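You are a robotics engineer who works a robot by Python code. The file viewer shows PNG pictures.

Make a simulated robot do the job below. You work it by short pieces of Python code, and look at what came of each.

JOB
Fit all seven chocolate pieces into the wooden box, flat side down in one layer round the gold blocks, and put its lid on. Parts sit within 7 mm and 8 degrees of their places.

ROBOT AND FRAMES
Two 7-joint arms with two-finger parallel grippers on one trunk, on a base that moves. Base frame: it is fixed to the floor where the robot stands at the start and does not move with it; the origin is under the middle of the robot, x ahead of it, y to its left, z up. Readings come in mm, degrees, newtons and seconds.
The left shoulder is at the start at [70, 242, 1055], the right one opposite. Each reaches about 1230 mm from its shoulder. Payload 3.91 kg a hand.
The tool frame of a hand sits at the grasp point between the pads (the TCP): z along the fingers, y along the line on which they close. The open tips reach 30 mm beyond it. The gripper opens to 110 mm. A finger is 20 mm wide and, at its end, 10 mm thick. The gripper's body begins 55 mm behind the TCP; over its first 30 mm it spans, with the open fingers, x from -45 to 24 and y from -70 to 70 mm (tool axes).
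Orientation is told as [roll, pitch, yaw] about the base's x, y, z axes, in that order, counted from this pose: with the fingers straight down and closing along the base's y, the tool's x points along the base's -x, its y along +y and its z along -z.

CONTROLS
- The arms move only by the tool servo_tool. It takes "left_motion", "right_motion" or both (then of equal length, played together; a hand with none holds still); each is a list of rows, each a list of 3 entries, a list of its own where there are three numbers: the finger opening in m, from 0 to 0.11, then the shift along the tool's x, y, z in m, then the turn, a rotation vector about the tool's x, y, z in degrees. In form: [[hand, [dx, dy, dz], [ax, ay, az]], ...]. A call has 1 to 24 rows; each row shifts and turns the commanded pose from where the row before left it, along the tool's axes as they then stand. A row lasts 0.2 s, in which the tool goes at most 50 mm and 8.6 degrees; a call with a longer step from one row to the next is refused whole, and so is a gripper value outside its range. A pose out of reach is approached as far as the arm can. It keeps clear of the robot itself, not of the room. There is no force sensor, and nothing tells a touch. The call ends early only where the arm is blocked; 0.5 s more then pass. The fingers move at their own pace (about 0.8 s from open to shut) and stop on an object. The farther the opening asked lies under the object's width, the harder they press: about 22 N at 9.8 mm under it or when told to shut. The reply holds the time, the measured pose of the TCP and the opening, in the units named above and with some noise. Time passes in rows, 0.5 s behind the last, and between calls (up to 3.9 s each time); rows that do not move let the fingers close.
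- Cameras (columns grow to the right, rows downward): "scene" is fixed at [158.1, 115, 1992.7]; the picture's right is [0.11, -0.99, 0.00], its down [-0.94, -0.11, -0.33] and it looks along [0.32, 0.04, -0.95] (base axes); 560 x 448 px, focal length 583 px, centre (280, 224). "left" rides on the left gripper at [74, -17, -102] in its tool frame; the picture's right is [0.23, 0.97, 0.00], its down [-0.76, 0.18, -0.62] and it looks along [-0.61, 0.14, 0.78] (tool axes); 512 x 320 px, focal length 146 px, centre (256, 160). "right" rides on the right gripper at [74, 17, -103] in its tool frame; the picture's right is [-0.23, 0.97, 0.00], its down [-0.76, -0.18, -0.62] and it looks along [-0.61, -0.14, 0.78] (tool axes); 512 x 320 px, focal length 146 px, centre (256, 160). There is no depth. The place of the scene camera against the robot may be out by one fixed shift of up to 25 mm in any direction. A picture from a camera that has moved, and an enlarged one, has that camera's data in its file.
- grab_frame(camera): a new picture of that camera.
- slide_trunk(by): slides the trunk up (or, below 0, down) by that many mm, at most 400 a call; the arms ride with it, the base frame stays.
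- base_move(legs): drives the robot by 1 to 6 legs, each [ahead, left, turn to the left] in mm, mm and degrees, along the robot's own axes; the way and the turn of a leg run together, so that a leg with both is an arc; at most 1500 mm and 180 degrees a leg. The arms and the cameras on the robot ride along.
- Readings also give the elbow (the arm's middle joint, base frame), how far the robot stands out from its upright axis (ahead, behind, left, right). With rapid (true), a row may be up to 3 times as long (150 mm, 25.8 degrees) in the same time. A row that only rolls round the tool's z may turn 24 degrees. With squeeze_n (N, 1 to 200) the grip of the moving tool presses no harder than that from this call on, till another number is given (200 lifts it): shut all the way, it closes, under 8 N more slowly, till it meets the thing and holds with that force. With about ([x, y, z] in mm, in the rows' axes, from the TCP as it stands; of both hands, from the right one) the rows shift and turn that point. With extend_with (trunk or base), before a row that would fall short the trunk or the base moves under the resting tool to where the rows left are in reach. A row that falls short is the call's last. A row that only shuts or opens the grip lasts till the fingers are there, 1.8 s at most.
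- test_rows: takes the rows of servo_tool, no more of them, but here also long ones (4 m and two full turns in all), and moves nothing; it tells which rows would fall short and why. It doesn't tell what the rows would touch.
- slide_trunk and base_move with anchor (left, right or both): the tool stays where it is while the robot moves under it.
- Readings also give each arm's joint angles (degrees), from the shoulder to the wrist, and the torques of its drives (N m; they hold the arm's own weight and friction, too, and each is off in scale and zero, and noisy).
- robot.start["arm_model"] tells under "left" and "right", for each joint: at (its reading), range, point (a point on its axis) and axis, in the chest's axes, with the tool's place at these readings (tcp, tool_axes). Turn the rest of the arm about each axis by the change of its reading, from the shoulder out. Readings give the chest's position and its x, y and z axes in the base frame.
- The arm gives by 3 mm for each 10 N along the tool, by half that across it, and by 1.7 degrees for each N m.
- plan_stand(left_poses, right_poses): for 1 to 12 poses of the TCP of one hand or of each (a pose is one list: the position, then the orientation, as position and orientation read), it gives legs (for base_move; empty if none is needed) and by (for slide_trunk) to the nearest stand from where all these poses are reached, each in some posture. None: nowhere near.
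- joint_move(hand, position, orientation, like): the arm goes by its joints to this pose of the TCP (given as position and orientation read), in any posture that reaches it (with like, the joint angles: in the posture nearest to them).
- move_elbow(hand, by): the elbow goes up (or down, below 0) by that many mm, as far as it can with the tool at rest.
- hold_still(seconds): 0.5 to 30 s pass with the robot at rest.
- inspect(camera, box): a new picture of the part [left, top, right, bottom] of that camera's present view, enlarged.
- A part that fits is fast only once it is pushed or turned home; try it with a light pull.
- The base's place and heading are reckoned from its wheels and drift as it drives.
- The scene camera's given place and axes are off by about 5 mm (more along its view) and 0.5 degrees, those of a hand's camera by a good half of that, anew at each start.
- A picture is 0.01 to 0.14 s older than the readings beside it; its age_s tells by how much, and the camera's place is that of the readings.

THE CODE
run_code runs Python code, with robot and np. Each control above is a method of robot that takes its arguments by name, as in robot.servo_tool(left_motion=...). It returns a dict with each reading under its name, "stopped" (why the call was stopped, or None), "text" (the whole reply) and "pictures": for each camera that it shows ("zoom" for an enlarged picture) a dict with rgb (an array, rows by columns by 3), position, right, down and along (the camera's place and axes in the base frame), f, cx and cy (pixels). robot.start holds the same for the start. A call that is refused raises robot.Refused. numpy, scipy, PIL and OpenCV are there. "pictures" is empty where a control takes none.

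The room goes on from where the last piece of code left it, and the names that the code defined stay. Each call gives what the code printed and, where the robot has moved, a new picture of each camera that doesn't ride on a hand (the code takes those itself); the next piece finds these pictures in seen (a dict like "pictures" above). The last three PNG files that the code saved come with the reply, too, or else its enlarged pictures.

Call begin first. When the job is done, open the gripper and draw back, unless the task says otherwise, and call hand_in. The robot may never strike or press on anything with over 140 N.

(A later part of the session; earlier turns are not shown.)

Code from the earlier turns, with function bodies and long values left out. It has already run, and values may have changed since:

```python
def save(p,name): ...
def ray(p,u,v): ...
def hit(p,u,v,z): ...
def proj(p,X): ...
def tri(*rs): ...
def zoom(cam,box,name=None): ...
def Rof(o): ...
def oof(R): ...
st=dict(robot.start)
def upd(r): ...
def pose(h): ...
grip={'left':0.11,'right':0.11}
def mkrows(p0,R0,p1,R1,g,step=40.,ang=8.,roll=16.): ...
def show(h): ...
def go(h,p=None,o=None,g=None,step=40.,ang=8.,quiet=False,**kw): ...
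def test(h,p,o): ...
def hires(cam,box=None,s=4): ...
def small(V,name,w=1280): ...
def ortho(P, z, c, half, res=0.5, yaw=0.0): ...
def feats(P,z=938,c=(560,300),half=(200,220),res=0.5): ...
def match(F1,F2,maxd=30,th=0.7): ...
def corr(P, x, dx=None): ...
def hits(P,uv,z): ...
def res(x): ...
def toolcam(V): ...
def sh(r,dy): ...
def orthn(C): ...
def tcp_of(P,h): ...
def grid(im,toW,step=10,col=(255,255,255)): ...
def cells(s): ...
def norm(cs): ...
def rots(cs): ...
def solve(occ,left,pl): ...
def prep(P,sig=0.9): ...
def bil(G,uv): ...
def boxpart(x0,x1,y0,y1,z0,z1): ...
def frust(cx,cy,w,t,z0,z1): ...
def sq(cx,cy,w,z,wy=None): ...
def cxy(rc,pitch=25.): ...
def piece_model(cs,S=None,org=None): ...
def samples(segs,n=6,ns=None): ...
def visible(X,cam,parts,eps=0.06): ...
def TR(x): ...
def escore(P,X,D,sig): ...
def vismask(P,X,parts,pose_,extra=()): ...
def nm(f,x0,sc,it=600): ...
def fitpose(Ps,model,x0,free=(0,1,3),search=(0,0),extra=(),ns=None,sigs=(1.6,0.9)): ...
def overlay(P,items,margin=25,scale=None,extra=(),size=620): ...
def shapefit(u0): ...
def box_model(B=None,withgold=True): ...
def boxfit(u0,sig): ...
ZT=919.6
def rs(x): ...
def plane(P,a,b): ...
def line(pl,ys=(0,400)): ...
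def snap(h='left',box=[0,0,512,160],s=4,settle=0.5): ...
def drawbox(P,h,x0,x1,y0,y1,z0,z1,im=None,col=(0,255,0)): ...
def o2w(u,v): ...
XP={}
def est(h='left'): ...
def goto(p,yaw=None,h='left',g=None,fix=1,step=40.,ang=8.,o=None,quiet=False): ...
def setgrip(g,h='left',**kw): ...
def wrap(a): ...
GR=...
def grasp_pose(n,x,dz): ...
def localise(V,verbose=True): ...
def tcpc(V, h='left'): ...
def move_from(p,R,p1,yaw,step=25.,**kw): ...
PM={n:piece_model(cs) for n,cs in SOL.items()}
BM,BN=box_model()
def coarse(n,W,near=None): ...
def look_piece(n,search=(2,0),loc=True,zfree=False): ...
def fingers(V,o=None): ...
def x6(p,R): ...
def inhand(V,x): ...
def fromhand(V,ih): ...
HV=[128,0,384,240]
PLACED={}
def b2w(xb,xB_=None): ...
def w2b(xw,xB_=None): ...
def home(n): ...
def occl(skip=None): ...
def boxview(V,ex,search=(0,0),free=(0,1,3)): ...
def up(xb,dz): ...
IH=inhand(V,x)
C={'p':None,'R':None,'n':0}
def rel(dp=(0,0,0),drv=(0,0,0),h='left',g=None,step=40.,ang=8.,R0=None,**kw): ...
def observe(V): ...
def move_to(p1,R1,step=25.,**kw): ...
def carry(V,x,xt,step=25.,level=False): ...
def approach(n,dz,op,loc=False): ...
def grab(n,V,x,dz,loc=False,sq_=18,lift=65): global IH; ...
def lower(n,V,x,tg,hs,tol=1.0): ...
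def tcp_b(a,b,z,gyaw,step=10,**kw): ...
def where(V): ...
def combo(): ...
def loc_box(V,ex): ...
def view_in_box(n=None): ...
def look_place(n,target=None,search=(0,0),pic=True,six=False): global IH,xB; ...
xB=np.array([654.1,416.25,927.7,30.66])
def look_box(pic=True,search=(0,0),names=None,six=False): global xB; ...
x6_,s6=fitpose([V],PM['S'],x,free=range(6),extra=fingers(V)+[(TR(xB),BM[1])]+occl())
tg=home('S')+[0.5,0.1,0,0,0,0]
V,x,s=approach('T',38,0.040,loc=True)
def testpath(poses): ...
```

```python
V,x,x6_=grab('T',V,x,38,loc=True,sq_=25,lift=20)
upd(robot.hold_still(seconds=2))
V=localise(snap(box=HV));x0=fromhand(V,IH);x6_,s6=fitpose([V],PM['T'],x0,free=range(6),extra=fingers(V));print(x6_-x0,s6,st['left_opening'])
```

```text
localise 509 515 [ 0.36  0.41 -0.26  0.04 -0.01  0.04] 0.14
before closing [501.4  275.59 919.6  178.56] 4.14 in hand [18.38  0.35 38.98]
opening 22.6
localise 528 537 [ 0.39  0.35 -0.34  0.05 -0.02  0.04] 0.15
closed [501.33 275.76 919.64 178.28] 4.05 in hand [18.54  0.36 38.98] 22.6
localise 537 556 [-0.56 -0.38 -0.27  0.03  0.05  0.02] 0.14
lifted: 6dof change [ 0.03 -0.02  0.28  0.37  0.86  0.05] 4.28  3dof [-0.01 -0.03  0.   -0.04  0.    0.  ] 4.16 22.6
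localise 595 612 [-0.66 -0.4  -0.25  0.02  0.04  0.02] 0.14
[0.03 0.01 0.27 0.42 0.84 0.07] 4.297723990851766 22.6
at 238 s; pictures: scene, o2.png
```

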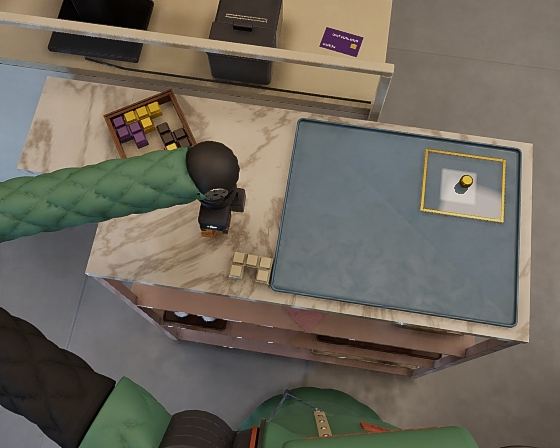

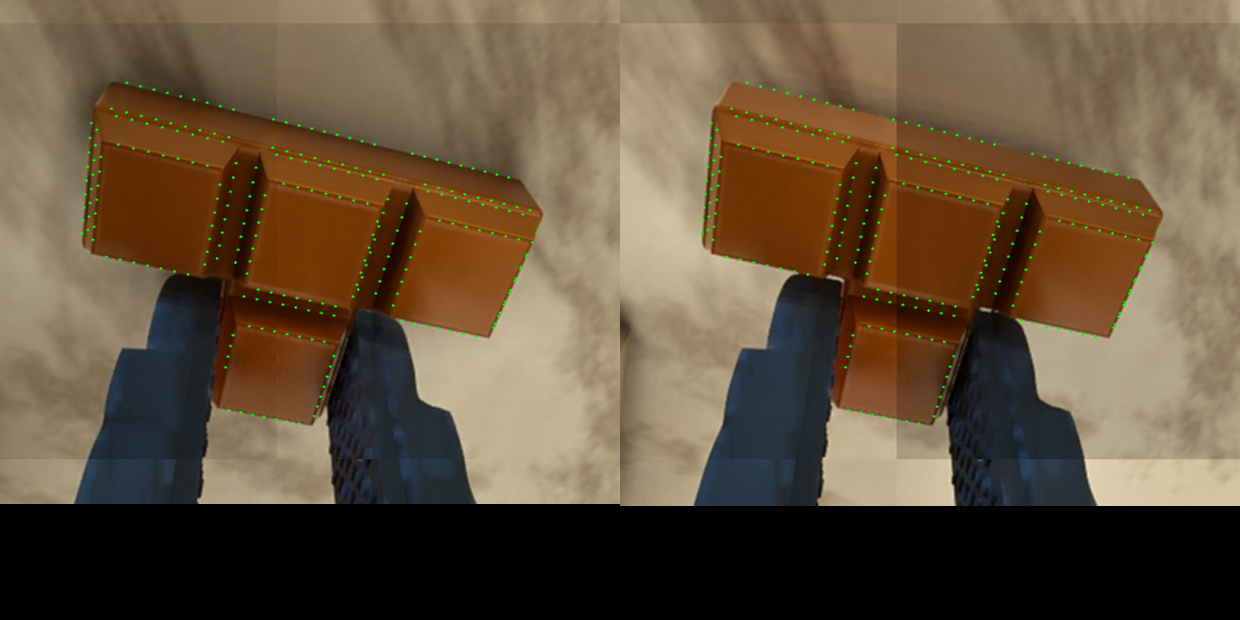

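```python
rel([0,0,50],step=20)
rel([20,0,0],[0,0,106],ang=7);rel([20,20,0],[0,0,106],ang=7);show('left')
V=localise(snap(box=HV));x0=fromhand(V,IH);x,s=fitpose([V],PM['T'],x0,extra=fingers(V));print(x-x0,s);C['n']=0
tg=home('T')+[0.35,-0.45,0,0,0,0]
carry(V,x,b2w(up(tg-[20,0,0,0,0,0],60)),step=25)
V,x,e=look_place('T',tg,search=(2,0));show('left');print(st['left_elbow'])
V,x,e=lower('T',V,x,tg,[42,29],tol=0.7)
Za=zoom('scene',[80,0,240,128],'a.png')
```

```text
left [543.0, 274.7, 1028.9] [0.6, -0.3, 117.9] open 22.6 q [157.1, 50.8, -146.6, 131.4, 120.9, -70.5, 172.9] t 248.0
localise 267 274 [ 0.89 -0.12 -0.66 -0.   -0.06 -0.08] 0.14
[ 0.03 -0.08  0.    0.24  0.    0.  ] 3.9531568044517673
localise 497 518 [-0.01  0.31 -0.41 -0.06  0.01 -0.05] 0.17
box [653.83 416.33 927.7   30.61] 4.87 moved [-0.14  0.25  0.   -0.05] | held 3.74 slip [ 0.02 -0.09  0.    0.43  0.    0.  ]
  error in box frame [-17.79   0.23  58.75   0.02  -0.41   0.54] open 22.6
left [683.7, 404.5, 1024.9] [0.3, 0.3, 120.5] open 22.6 q [135.2, 62.7, -127.5, 111.2, 109.4, -86.6, 161.8] t 251.0
[277.9, 704.7, 1234.8]
localise 279 291 [ 0.01  0.58  0.2   0.03 -0.04 -0.08] 0.17
box [653.9  416.33 927.7   30.6 ] 4.55 moved [ 0.    0.12  0.   -0.03] | held 3.96 slip [ 0.01 -0.09  0.    0.35  0.    0.  ]
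  error in box frame [-1.37  0.2  42.71 -0.07 -0.04 -0.14] open 22.6
localise 172 182 [ 0.4   0.68  0.02  0.02 -0.03  0.06] 0.17
box [653.82 416.35 927.7   30.63] 4.53 moved [-0.08  0.08  0.    0.01] | held 3.9 slip [ 0.01 -0.11  0.    0.33  0.    0.  ]
  error in box frame [-1.38 -0.21 29.29 -0.1  -0.07 -0.14] open 22.6
localise 197 208 [ 0.21  0.94  0.44 -0.02 -0.04 -0.03] 0.18
box [653.92 416.41 927.7   30.61] 4.51 moved [ 0.06  0.1   0.   -0.01] | held 3.95 slip [ 0.03 -0.1   0.    0.32  0.    0.  ]
  error in box frame [-0.22  0.79 30.33 -0.1  -0.05 -0.13] open 22.6
localise 189 201 [-0.01  0.52 -1.    0.08  0.01 -0.06] 0.16
box [653.84 416.31 927.7   30.62] 4.54 moved [-0.05 -0.04  0.    0.  ] | held 3.93 slip [ 0.02 -0.1   0.    0.35  0.    0.  ]
  error in box frame [ 0.88  0.86 28.81  0.23 -0.08  0.32] open 22.6
localise 201 213 [ 1.19  0.26  0.15 -0.01 -0.02 -0.04] 0.18
box [653.92 416.38 927.7   30.62] 4.52 moved [0.06 0.05 0.   0.  ] | held 3.93 slip [ 0.02 -0.1   0.    0.35  0.    0.  ]
  error in box frame [-0.3   0.67 30.36  0.24 -0.08  0.34] open 22.6
at 257 s; pictures: scene, o1.png, a.png
```

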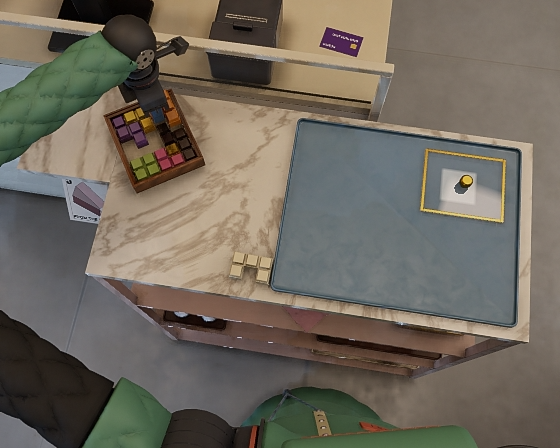

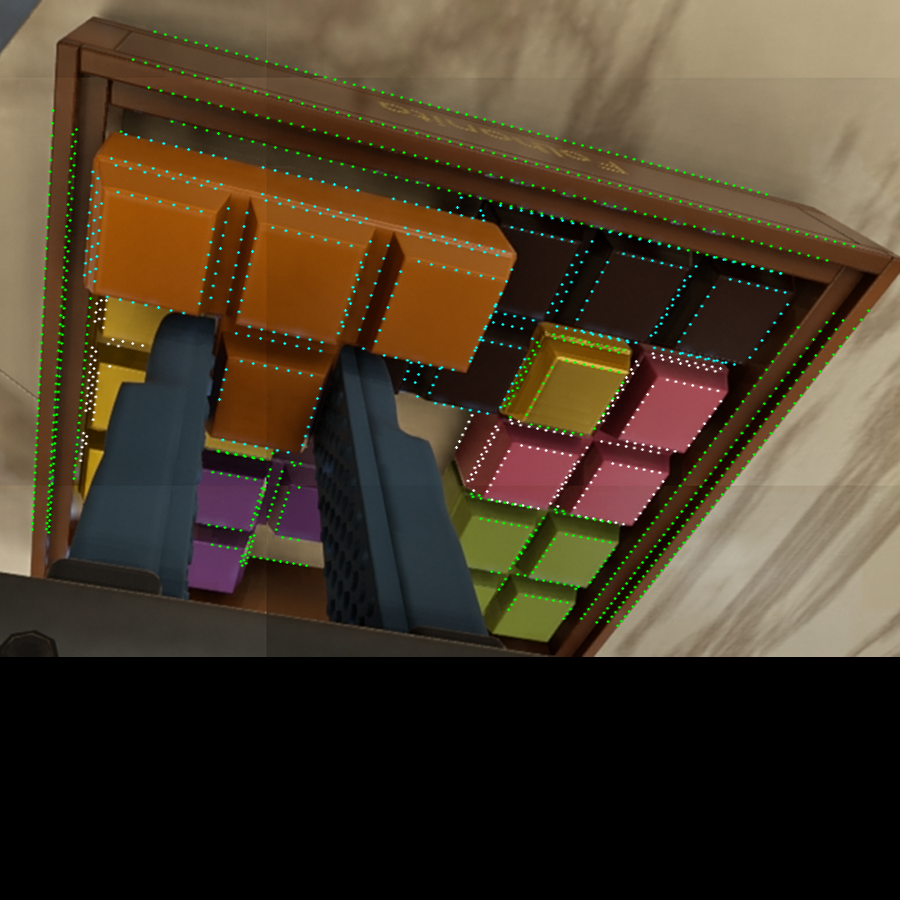

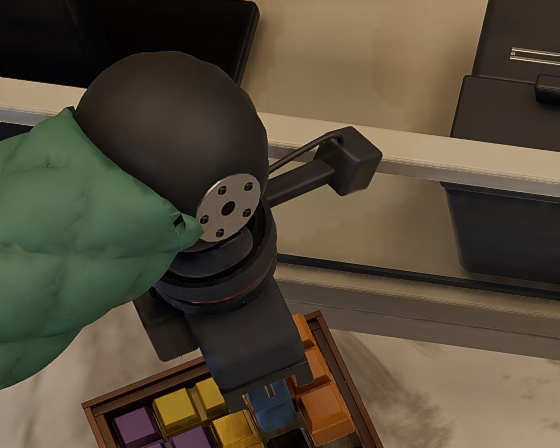

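```python
V,x,e=lower('T',V,x,tg,[24.5,20,16],tol=0.7)
x6_,s6=fitpose([V],PM['T'],x,free=range(6),extra=fingers(V)+[(TR(xB),BM[1])]+occl());print(w2b(x6_)-tg,s6)
```

```text
localise 160 171 [ 1.07  1.31 -0.03  0.01  0.08 -0.04] 0.17
box [653.88 416.33 927.7   30.61] 4.47 moved [-0.01 -0.03  0.   -0.01] | held 3.83 slip [-0.01 -0.12  0.    0.35  0.    0.  ]
  error in box frame [-0.29  0.4  25.06  0.24 -0.11  0.33] open 22.6
localise 152 165 [ 1.03  0.68 -0.03  0.01 -0.1   0.01] 0.18
box [653.87 416.3  927.7   30.62] 4.44 moved [-0.02 -0.04  0.    0.  ] | held 3.89 slip [-0.03 -0.13  0.    0.32  0.    0.  ]
  error in box frame [-0.42  0.06 20.37  0.19 -0.09  0.31] open 22.6
localise 125 131 [ 0.87  1.64 -0.32  0.02  0.03  0.08] 0.19
box [653.79 416.23 927.7   30.63] 4.45 moved [-0.09 -0.09  0.    0.01] | held 4.07 slip [-0.01 -0.16  0.    0.3   0.    0.  ]
  error in box frame [ 0.59 -0.35 16.21  0.17 -0.05  0.32] open 22.6
[ 0.53 -0.55 16.46  0.18 -0.29  0.57] 4.107321820040255
at 261 s; pictures: scene, o1.png
```

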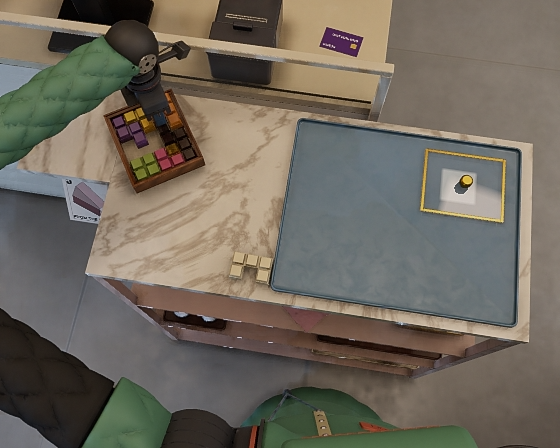

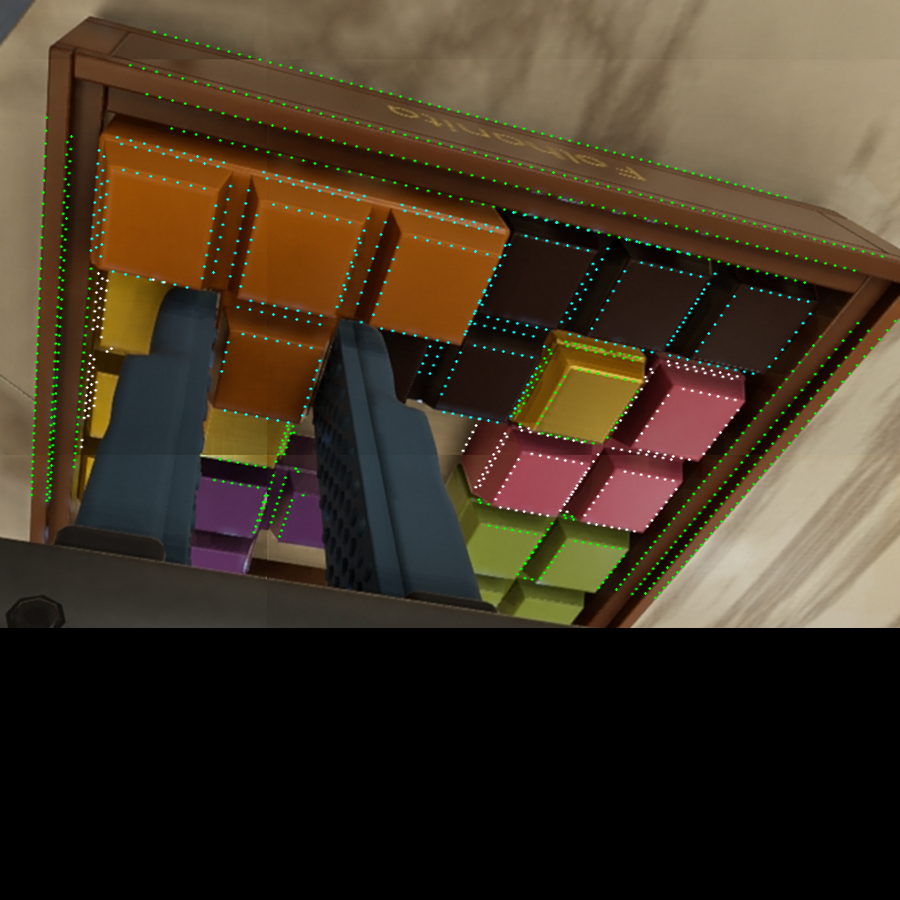

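```python
carry(V,x,b2w(up(tg,13.2)),step=1.6)
V,x,e=look_place('T',tg,pic=False);observe(V)
assert np.abs(e[:2]).max()<1.1 and e[2]<14.8
setgrip(0.031)
upd(robot.hold_still(seconds=0.5))
rel([0,0,10],step=5);rel([-10,-6,35],step=20)
PLACED['T']=tg.copy()
V=look_box(pic=False,names=['T'],six=True)
V=look_box()
```

```text
localise 105 108 [ 0.92  0.38  1.04 -0.    0.07 -0.06] 0.16
box [653.83 416.19 927.7   30.6 ] 4.47 moved [-0.   -0.08  0.   -0.02] | held 4.28 slip [ 0.01 -0.13  0.    0.25  0.    0.  ]
  error in box frame [ 0.53 -0.34 13.01 -0.39 -0.1  -0.05] open 22.6
opening 30.8
localise 443 459 [ 0.39 -0.29 -0.95  0.06 -0.01  0.02] 0.18
box [653.88 416.33 927.7   30.61] 4.8 moved [ 0.05  0.1   0.   -0.01]
   T off [ 0.7  -1.14  0.57 -0.16 -0.07  0.75] score 4.71 202
localise 432 453 [ 0.39 -0.16 -0.82  0.04 -0.02  0.04] 0.18
box [653.86 416.38 927.7   30.6 ] 4.73 moved [-0.02  0.05  0.   -0.  ]
   L off [-0.49 -0.98  0.   -0.21  0.    0.  ] score 4.26 125
   O hardly seen
   N off [-0.08 -1.23  0.    0.75  0.    0.  ] score 4.19 224
   I off [ 1.35 -0.04  0.   -0.4   0.    0.  ] score 4.56 101
   S off [-0.07 -0.36  0.    0.43  0.    0.  ] score 4.33 115
   T off [ 0.97 -0.93  0.   -0.26  0.    0.  ] score 4.69 202
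at 266 s; pictures: scene, o1.png
```

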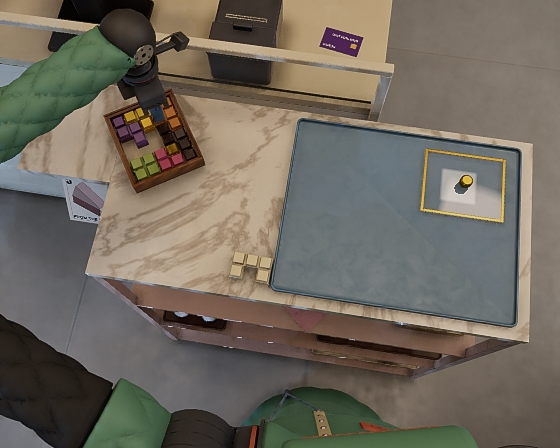

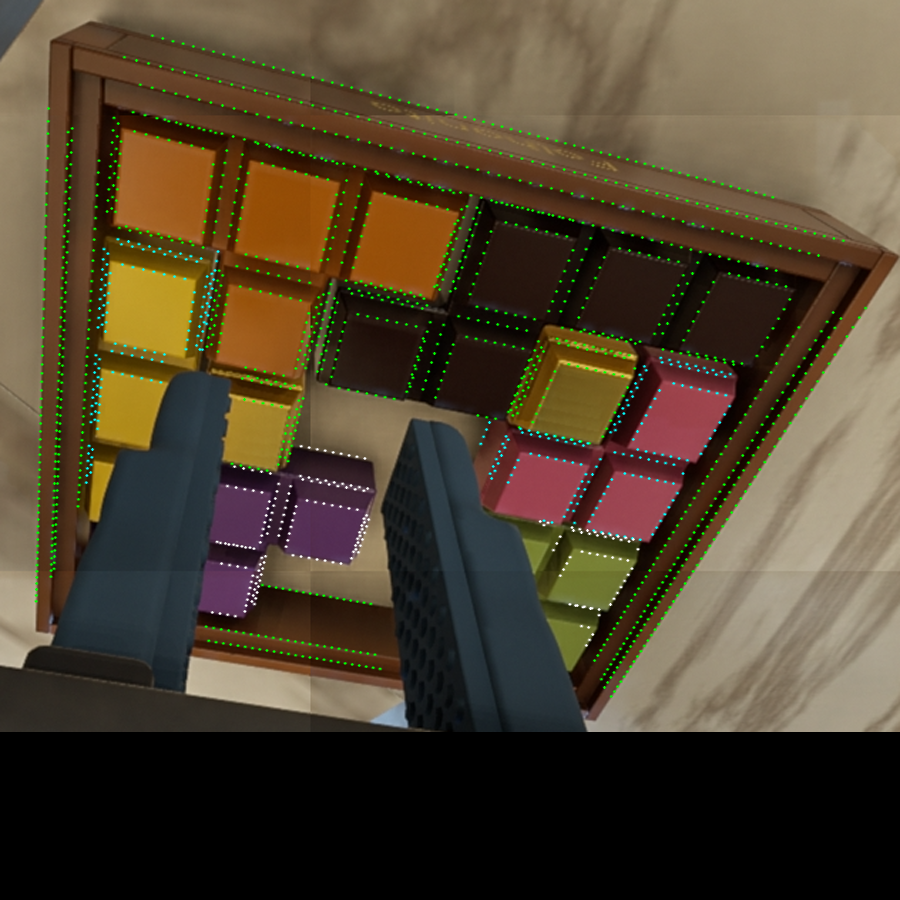

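```python
GR['U']=(-12.5,25.7,90,23.7);XP['U']=np.array([418.35,195.9,ZT,174.94])
rel([-60,-20,30])
goto([560,300,1070],10,fix=0)
V,x,s=approach('U',38,0.038,loc=True)
```

```text
at [ 562.13  298.5  1068.99] [-0.19 -0.03 10.  ] open 30.8 q [131.0, 64.5, -110.7, 127.3, 113.3, -92.9, 70.3]
at [ 429.81  194.78 1022.62] [ -0.11   0.03 -94.92] open 38.0 q [122.9, 59.2, -99.2, 144.5, 115.0, -87.8, -11.4]
localise 225 232 [-0.51 -0.65  1.18  0.02  0.03  0.03] 0.14
U at [418.33 195.99 919.6  174.74] score 3.45 | tcp [ 429.33  194.49 1022.97] [ -0.06   0.07 -94.9 ]
  shift [-0.02  0.09  0.   -0.2 ]
localise 205 211 [-0.5  -0.7   1.21  0.01  0.02  0.03] 0.14
U at [418.32 195.96 919.6  174.77] score 3.51 | tcp [ 429.26  194.42 1023.02] [ -0.05   0.06 -94.9 ]
  shift [-0.01 -0.03  0.    0.03]
at 277 s; pictures: scene, o1.png
```

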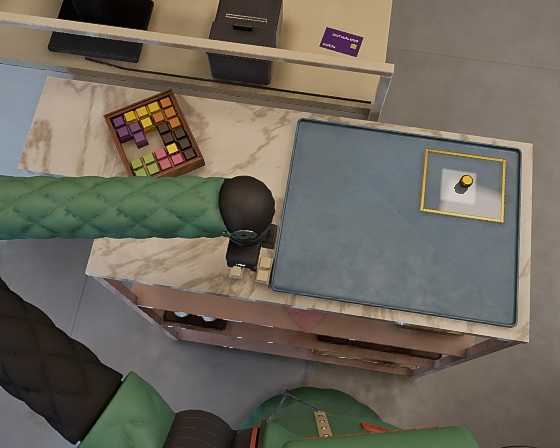

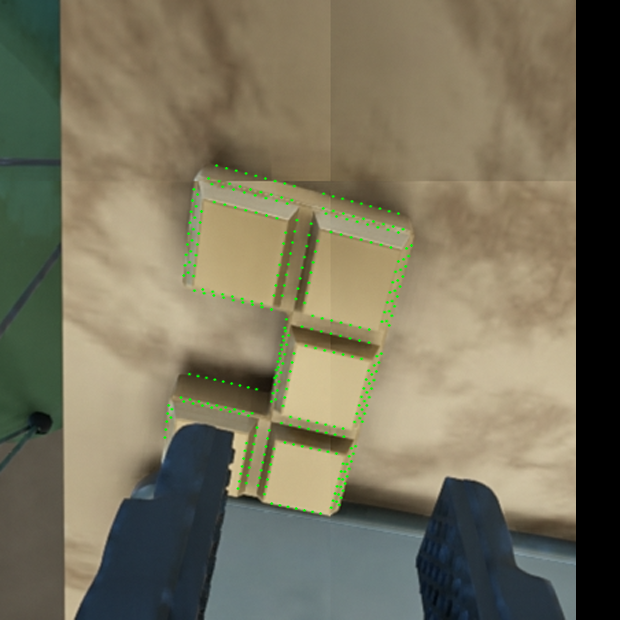

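```python
print(st['text'])
test('left',[429.3,194.5,957],[0,0,-95])
print(robot.plan_stand(left_poses=[[429.3,194.5,957,0,0,-95],[429.3,194.5,1030,0,0,-95],[630,431,980,0,0,120.6]])['text'])
```

```text
t: 276.5
left_position: [429.9, 195.0, 1023.7]
left_orientation: [-0.2, -0.1, -94.9]
left_opening: 38.0
left_joint angles: [122.9, 59.2, -99.2, 144.5, 115.0, -87.8, -11.5]
left_joint torques: [30.0, -10.26, 13.12, -9.15, -0.65, 0.24, 0.07]
left_elbow: [332.4, 687.9, 1221.8]
right_position: [518.1, -502.1, 1200.3]
right_orientation: [0.1, 0.1, -0.1]
right_opening: 110.2
right_joint angles: [149.0, 78.9, -113.8, 116.4, -64.2, 115.3, -139.0]
right_joint torques: [18.94, -40.14, 12.11, -9.31, -0.01, 0.51, -0.49]
right_elbow: [155.7, -765.3, 1165.2]
trunk travel left (down, up): [-500.0, 440.0]
robot x, y, heading: [1.1, 3.5, 0.2]
stands out: [586.0, 270.0, 769.0, 855.0]
chest position: [6.1, -1.7, 1056.1]
chest axes: [[1.0, 0.0, -0.006], [0.0, 1.0, 0.0014], [0.006, -0.0014, 1.0]]
left hand would fall short: row 1, 2 (row 1: joint 4 at its end (1 is at the shoulder); short by 29.0 mm and 0.0 degrees; the last pose is in reach with the trunk moved by -100.0 mm; with extend_with the robot looks for a place from which the rows are in reach)
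legs: []
by: -100.0
at 277 s; pictures: scene
```

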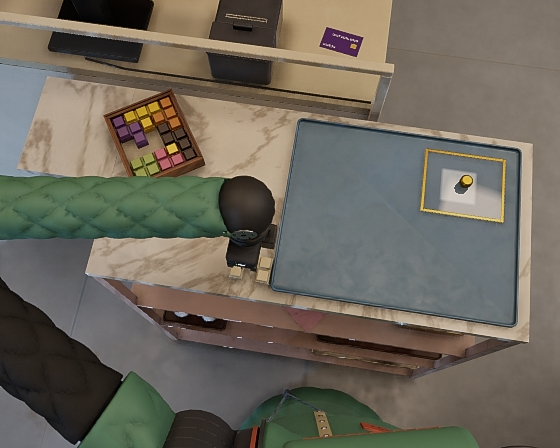

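```python
C['n']=0
rel([20,0,50])
r=upd(robot.slide_trunk(by=-100,anchor='left'));print(r['text'])
test('left',[429.3,194.5,955],[0,0,-95])
```

```text
t: 279.5
left_position: [449.0, 194.2, 1074.4]
left_orientation: [-0.2, -0.1, -94.9]
left_opening: 38.0
left_joint angles: [132.1, 56.4, -92.4, 132.7, 129.3, -97.7, -16.4]
left_joint torques: [28.86, -12.79, 12.25, -12.42, -0.73, 0.31, 0.1]
left_elbow: [315.4, 673.4, 1175.9]
right_position: [518.0, -503.1, 1101.0]
right_orientation: [0.1, 0.1, -0.1]
right_opening: 110.2
right_joint angles: [148.9, 78.8, -113.7, 116.2, -64.2, 115.4, -139.1]
right_joint torques: [18.51, -39.23, 12.1, -9.58, -0.11, 0.36, -0.62]
right_elbow: [154.0, -765.4, 1063.5]
trunk travel left (down, up): [-400.0, 540.0]
robot x, y, heading: [1.1, 3.5, 0.2]
stands out: [586.0, 270.0, 750.0, 855.0]
chest position: [5.6, -1.6, 954.6]
chest axes: [[1.0, 0.0, -0.0059], [0.0, 1.0, 0.0014], [0.0059, -0.0014, 1.0]]
every row is in reach
at 280 s; pictures: scene
```

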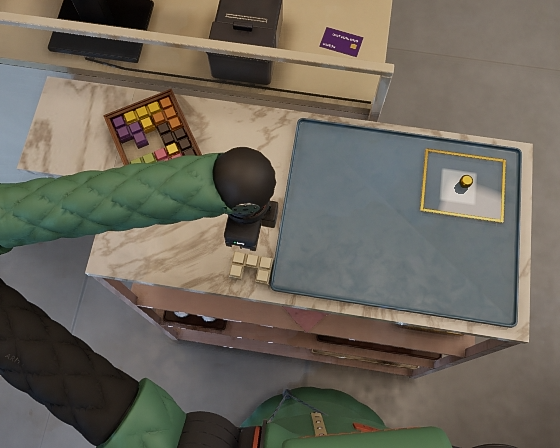

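```python
V,x,s=approach('U',38,0.038,loc=True);show('left')
print(inhand(V,x)[0])
```

```text
at [ 426.97  193.16 1021.41] [ -0.09   0.07 -95.36] open 38.0 q [129.6, 58.0, -93.4, 138.7, 126.3, -94.1, -13.9]
localise 207 215 [-0.61  1.11  0.19  0.02  0.06 -0.05] 0.14
U at [418.33 195.96 919.6  174.85] score 3.42 | tcp [ 426.36  193.82 1021.9 ] [ -0.13   0.04 -95.4 ]
  shift [ 0.   -0.03  0.    0.1 ]
localise 104 106 [ 0.72 -1.31 -1.07 -0.04 -0.05  0.01] 0.15
U at [418.32 196.   919.6  174.79] score 3.07 | tcp [428.09 194.56 981.  ] [ -0.12   0.08 -95.41]
  shift [-0.01  0.04  0.   -0.05]
left [429.2, 194.6, 980.9] [-0.1, 0.1, -95.3] open 38.0 q [127.2, 58.6, -95.7, 141.2, 122.1, -91.5, -13.4] t 282.8
[ 0.43 -9.73 61.42]
at 283 s; pictures: scene, o1.png
```

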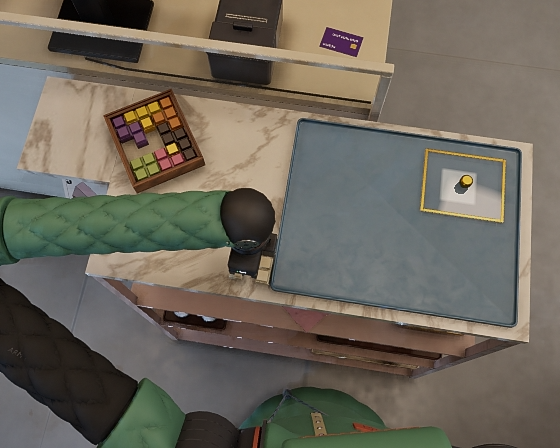

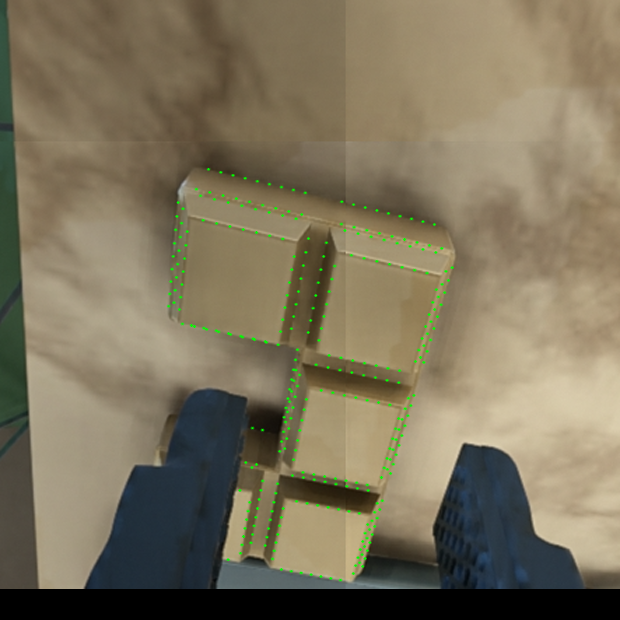

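```python
V,x,x6_=grab('U',V,x,38.5,loc=True,sq_=25,lift=25);show('left')
```

```text
localise 98 103 [-0.02  1.   -0.22 -0.01 -0.04  0.1 ] 0.16
before closing [418.34 196.04 919.6  174.84] 3.41 in hand [  1.57 -10.99  38.26]
opening 22.9
localise 97 101 [ 0.04  0.96 -0.31 -0.02 -0.05  0.11] 0.17
closed [419.66 195.94 919.6  174.92] 3.3 in hand [ 1.62 -9.58 38.25] 23.0
localise 119 124 [ 0.51 -0.34  0.21  0.04 -0.03  0.04] 0.15
lifted: 6dof change [-0.25 -0.24 -0.15  0.02  0.31 -0.39] 3.51  3dof [-0.07 -0.06  0.   -0.03  0.    0.  ] 3.5 23.0
left [428.3, 192.1, 983.9] [-0.2, 0.2, -94.8] open 23.0 q [127.7, 58.3, -95.9, 140.8, 122.7, -91.7, -13.0] t 287.1
at 287 s; pictures: scene, o2.png
```

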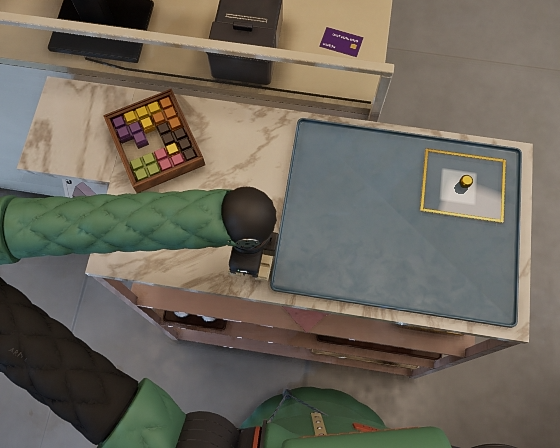

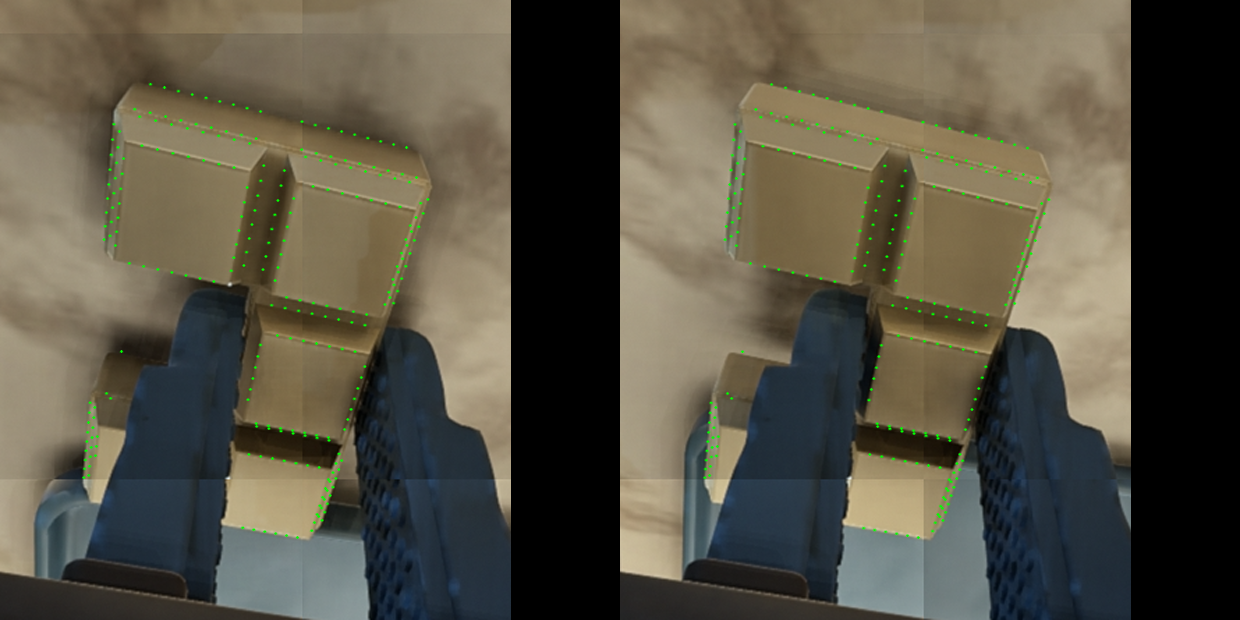

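```python
rel([0,0,50],step=20)
testpath([([520,280,1034],-95),([560,320,1034],10),([630,431,1030],120.6),([630,431,978],120.6)])
rel([90,80,0],step=25)
rel([30,30,0],[0,0,105],ang=7);rel([50,60,0],[0,0,105],ang=7);show('left')
V=localise(snap(box=HV));x0=fromhand(V,IH);x,s=fitpose([V],PM['U'],x0,extra=fingers(V));print(x-x0,s);C['n']=0
for k,d in dict(N=[0.15,-0.6,0,0.3],L=[-0.5,-0.65,0,0],S=[0,-0.2,0,0.3]).items(): PLACED[k]=home(k)+np.r_[d,0,0]
tg=home('U')+[-0.2,-0.15,0,0.1,0,0]
carry(V,x,b2w(up(tg,58)),step=25)
V,x,e=look_place('U',tg,search=(2,0));show('left');print(st['left_elbow'])
V,x,e=lower('U',V,x,tg,[42,29],tol=0.7)
```

```text
12 every row is in reach
left [598.9, 365.5, 1034.3] [-0.2, 0.3, 114.9] open 23.0 q [142.7, 64.7, -120.1, 118.0, 116.6, -96.3, 164.1] t 296.7
localise 639 655 [ 0.36  0.49 -0.35 -0.09 -0.05 -0.04] 0.15
[-0.04 -0.01  0.    0.1   0.    0.  ] 3.5958572339810764
localise 417 426 [ 0.09  0.18  0.59 -0.08  0.03  0.01] 0.15
box [654.   416.13 927.7   30.67] 4.96 moved [ 0.14 -0.25  0.    0.06] | held 3.37 slip [-0.07 -0.03  0.    0.17  0.    0.  ]
  error in box frame [ 0.51  0.78 57.95  0.02 -0.    0.39] open 23.0
left [629.9, 433.1, 1024.2] [0.0, 0.3, 120.8] open 23.0 q [141.6, 67.8, -121.7, 112.5, 112.9, -98.4, 161.9] t 298.7
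[229.6, 731.5, 1127.7]
localise 341 356 [ 0.87  0.6   0.71 -0.01  0.04  0.  ] 0.15
box [653.98 416.19 927.7   30.71] 5.02 moved [ 0.05 -0.06  0.    0.08] | held 3.53 slip [-0.07 -0.03  0.    0.15  0.    0.  ]
  error in box frame [ 0.05 -0.61 42.59 -0.06  0.51  0.22] open 23.0
localise 294 303 [ 0.6   0.27 -0.15  0.03 -0.04  0.01] 0.15
box [653.93 416.36 927.7   30.72] 5.0 moved [-0.02  0.14  0.    0.04] | held 3.7 slip [-0.02  0.03  0.    0.1   0.    0.  ]
  error in box frame [ 0.61 -0.2  29.07 -0.06  0.46  0.21] open 23.0
at 301 s; pictures: scene, o1.png
```

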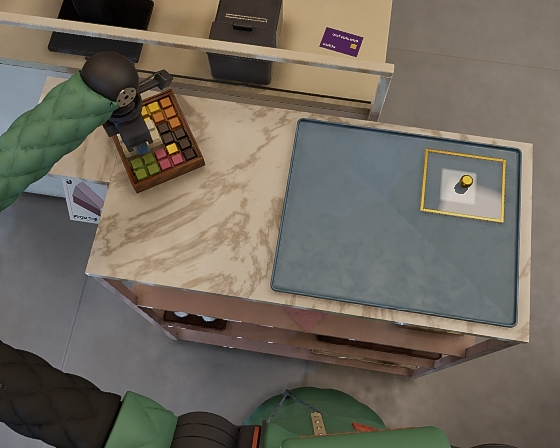

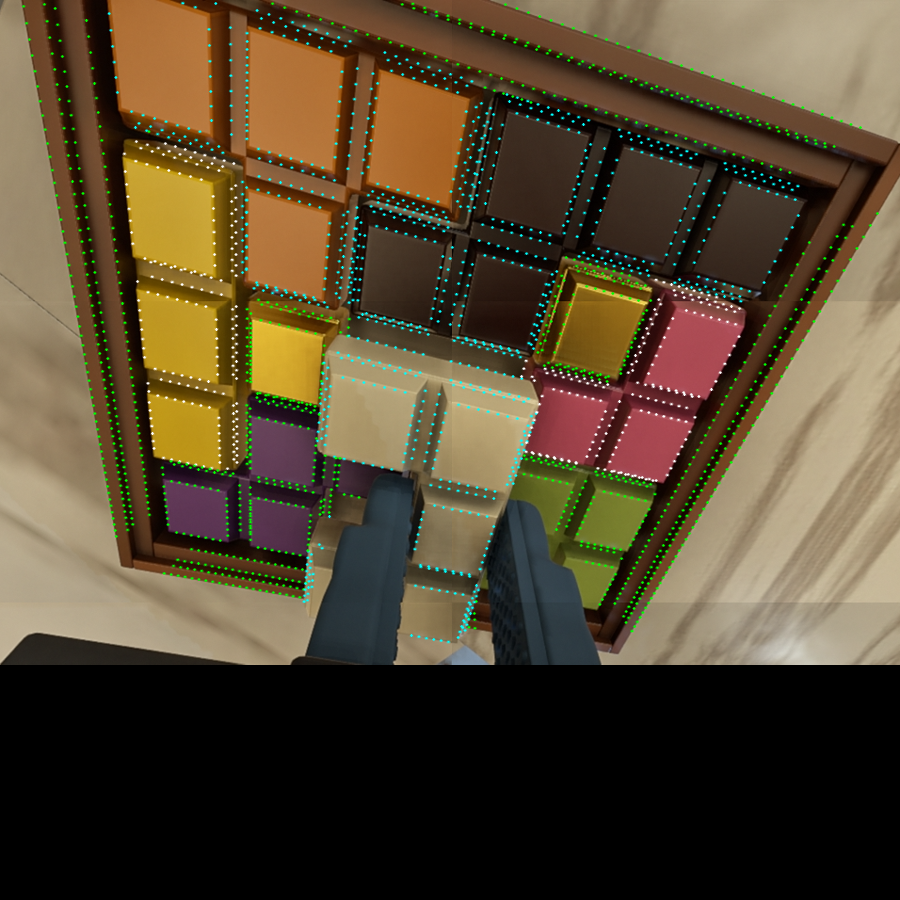

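```python
V,x,e=lower('U',V,x,tg,[24.5,20,16.5],tol=0.7)
x6_,s6=fitpose([V],PM['U'],x,free=range(6),extra=fingers(V)+[(TR(xB),BM[1])]+occl());print(w2b(x6_)-tg,s6)
```

```text
localise 246 251 [ 0.64 -0.6  -0.05 -0.06  0.06 -0.05] 0.16
box [653.92 416.28 927.7   30.67] 4.92 moved [-0.02 -0.02  0.   -0.03] | held 3.71 slip [-0.02  0.02  0.    0.11  0.    0.  ]
  error in box frame [-0.2  -0.19 23.32 -0.03  0.5   0.22] open 23.0
localise 235 243 [ 0.19  0.79 -0.58 -0.03 -0.08 -0.06] 0.15
box [653.94 416.37 927.7   30.72] 4.93 moved [0.01 0.09 0.   0.04] | held 3.81 slip [-0.03  0.01  0.    0.15  0.    0.  ]
  error in box frame [-0.36 -0.7  20.07 -0.02 -0.13  0.03] open 23.0
localise 202 211 [ 0.57  0.31 -0.94  0.03 -0.03  0.05] 0.14
box [653.93 416.28 927.7   30.69] 5.01 moved [-0.01 -0.05  0.   -0.01] | held 3.87 slip [-0.04  0.01  0.    0.17  0.    0.  ]
  error in box frame [-0.18 -0.19 16.56 -0.   -0.09  0.  ] open 23.0
[-0.11 -0.23 16.84 -0.01  0.3  -0.29] 3.899503615819685
at 305 s; pictures: scene, o1.png
```

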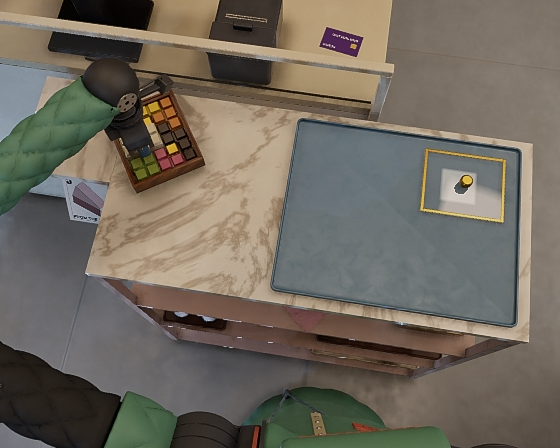

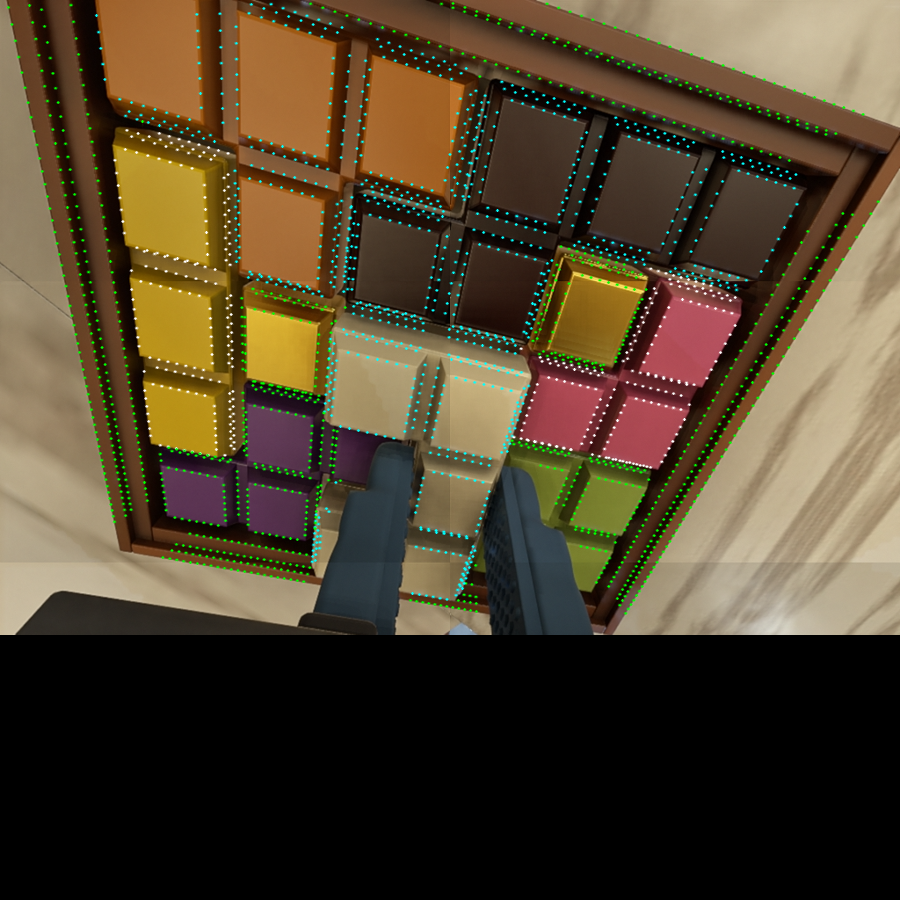

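```python
carry(V,x,b2w(up(tg,13.6)),step=1.6)
V,x,e=look_place('U',tg,pic=False);observe(V)
assert np.abs(e[:2]).max()<1.1 and e[2]<15.1
setgrip(0.031)
upd(robot.hold_still(seconds=0.5))
rel([0,0,10],step=5);rel([0,0,35],step=20)
PLACED['U']=tg.copy()
setgrip(0.11)
rel([10,10,20])
V=look_box(pic=False,six=True)
V=look_box()
save(V,'v1.png')
```

```text
localise 188 194 [ 0.27  0.5   0.08 -0.08 -0.07 -0.04] 0.16
box [653.92 416.25 927.7   30.66] 4.99 moved [-0.01 -0.05  0.   -0.03] | held 3.99 slip [-0.02 -0.03  0.    0.19  0.    0.  ]
  error in box frame [-0.68 -0.67 13.72  0.04  0.4   0.24] open 23.0
opening 31.0
opening 110.2
localise 424 432 [ 0.39  0.76 -0.23 -0.04 -0.01  0.05] 0.15
box [654.04 416.16 927.7   30.64] 5.06 moved [ 0.11 -0.11  0.   -0.04]
   L off [-0.41 -2.15  1.59  0.64 -2.91  1.74] score 4.7 169
   O off [ 1.32 -2.55  4.05  0.16 -0.38 -0.33] score 4.48 171
   N off [-0.22 -0.45  0.31  0.6   1.26 -0.13] score 5.02 306
   I off [ 1.26  0.01  0.76 -0.33  0.12 -0.09] score 5.23 204
   S off [ 1.4  -0.09  0.91  0.63  1.3   0.5 ] score 4.34 221
   T off [ 0.71 -0.31  0.41 -0.42  0.74  0.32] score 4.91 258
   U off [-0.81  0.26 -0.34  0.12  1.19 -0.11] score 4.53 288
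localise 397 412 [ 0.47  0.82 -0.16 -0.04 -0.02  0.07] 0.15
box [654.05 416.21 927.7   30.64] 5.01 moved [0.02 0.05 0.   0.01]
   L off [-0.55 -0.55  0.   -0.03  0.    0.  ] score 4.59 169
   O off [-0.3  -0.61  0.    0.06  0.    0.  ] score 4.3 171
   N off [-0.3  -0.84  0.    0.62  0.    0.  ] score 4.98 306
   I off [ 1.4   0.12  0.   -0.39  0.    0.  ] score 5.19 204
   S off [ 1.63 -0.23  0.    0.65  0.    0.  ] score 4.26 221
   T off [ 0.84 -0.56  0.   -0.42  0.    0.  ] score 4.9 258
   U off [-0.82 -0.25  0.    0.22  0.    0.  ] score 4.46 288
at 311 s; pictures: scene, o1.png, v1.png
```

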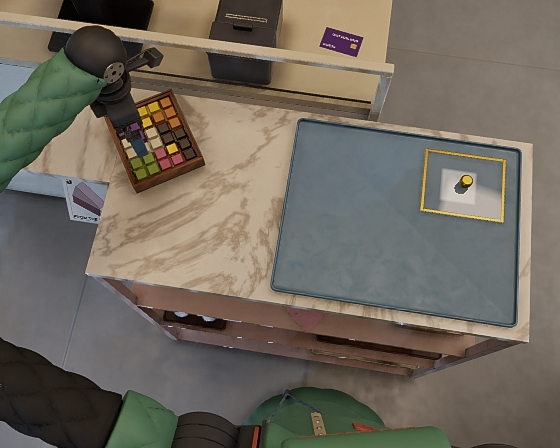

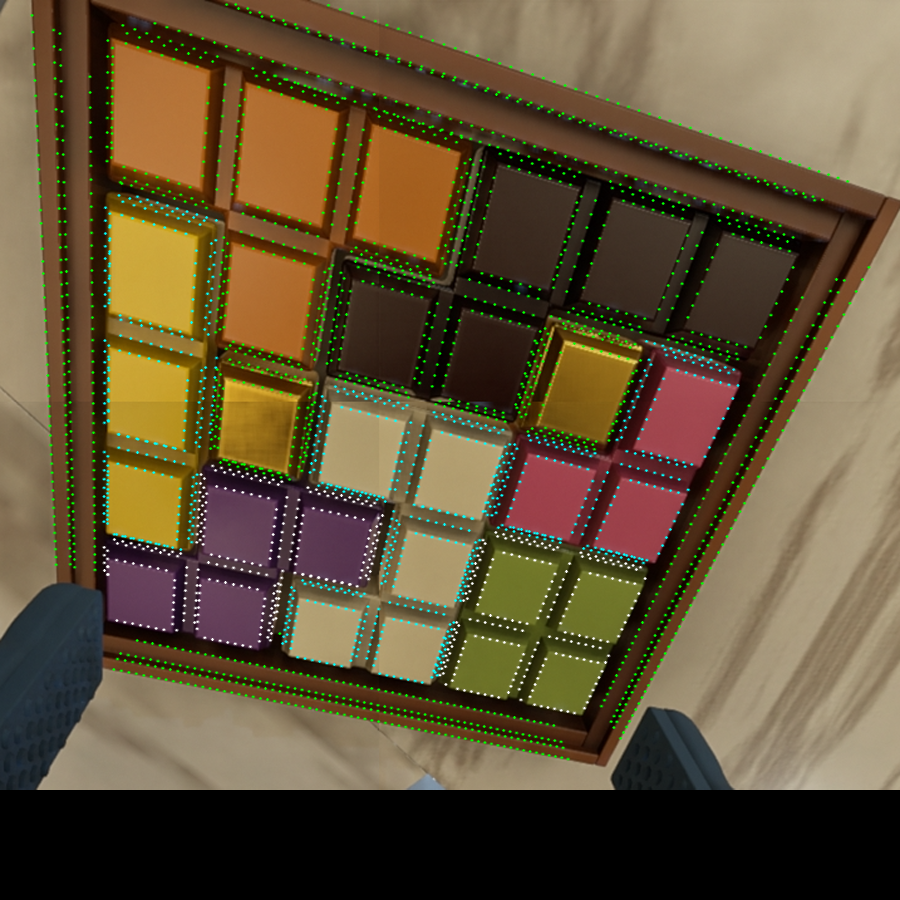

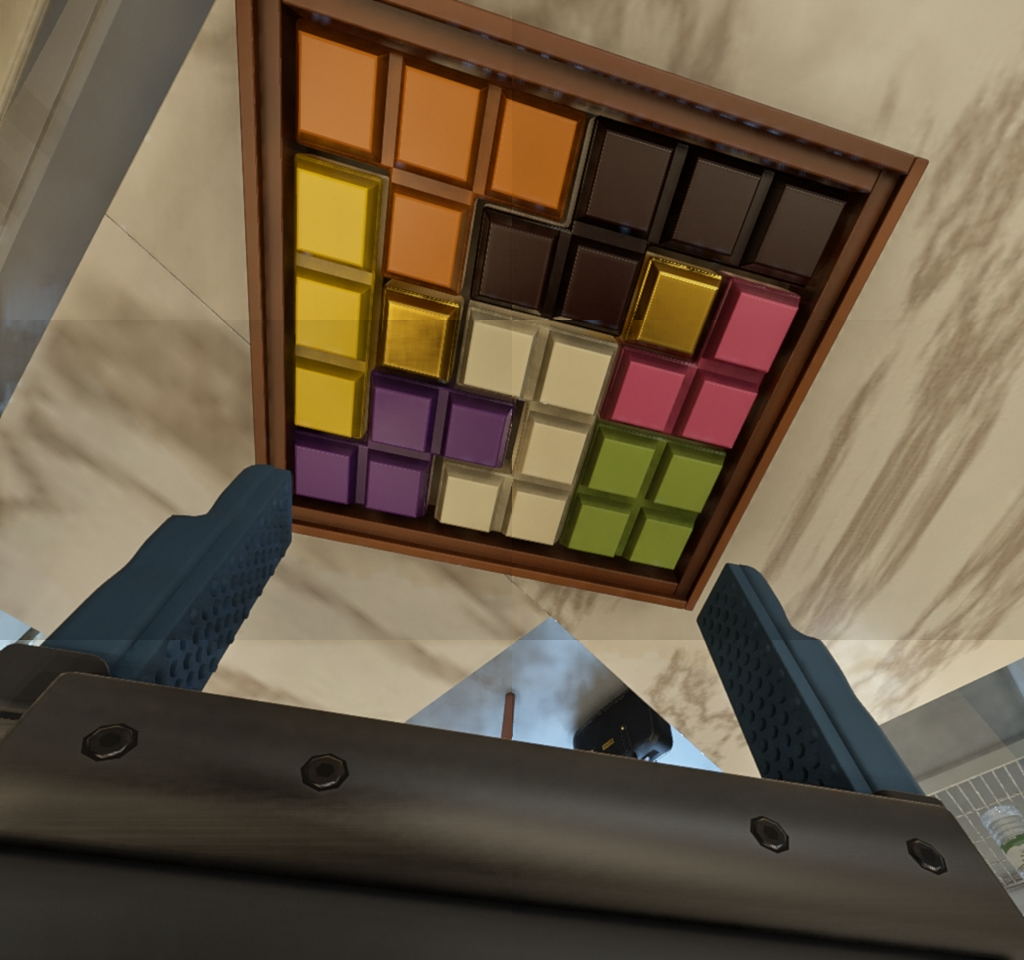

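```python
Va=V;fa=fingers(V)
rel([0,0,25])
goto([660,420,1075],30,fix=0)
Vb=localise(snap(box=HV));fb=fingers(Vb)
goto([660,400,1075],-60,fix=0)
Vc=localise(snap(box=HV));fc=fingers(Vc)
for k in PLACED:
    x,s=fitpose([Va,Vb,Vc],PM[k],b2w(PLACED[k]),extra=[(TR(xB),BM[1])]+occl(k),free=range(6));print(k,w2b(x)-home(k),round(s,2))
save(Vb,'v1.png')
```

```text
at [ 661.23  420.43 1075.15] [-0.06 -0.26 29.96] open 110.2 q [135.9, 63.8, -112.3, 106.1, 113.7, -103.0, 71.1]
localise 99 101 [ 0.93 -0.82  0.   -0.02 -0.04 -0.01] 0.19
at [ 660.37  399.09 1076.71] [ -0.1    0.22 -60.07] open 110.2 q [129.3, 63.3, -103.7, 106.7, 112.9, -105.6, -15.6]
localise 332 341 [-0.34  0.23 -0.83 -0.07  0.09 -0.05] 0.15
L [-0.66 -0.63  0.2   0.05 -0.15  0.61] 4.5
O [-0.53 -0.57 -0.07  0.02  0.35  0.62] 4.45
N [-0.4  -0.61 -0.08  0.57  0.84  0.3 ] 5.11
I [ 1.64  0.04  0.52 -0.45  0.01 -0.92] 5.44
S [ 1.9   0.28 -0.06  0.65  0.95 -0.93] 4.51
T [ 0.8  -0.5   0.46 -0.44  0.15 -0.12] 4.97
U [-0.61 -0.39  0.2   0.11  0.06 -0.77] 4.46
at 319 s; pictures: scene, v1.png
```

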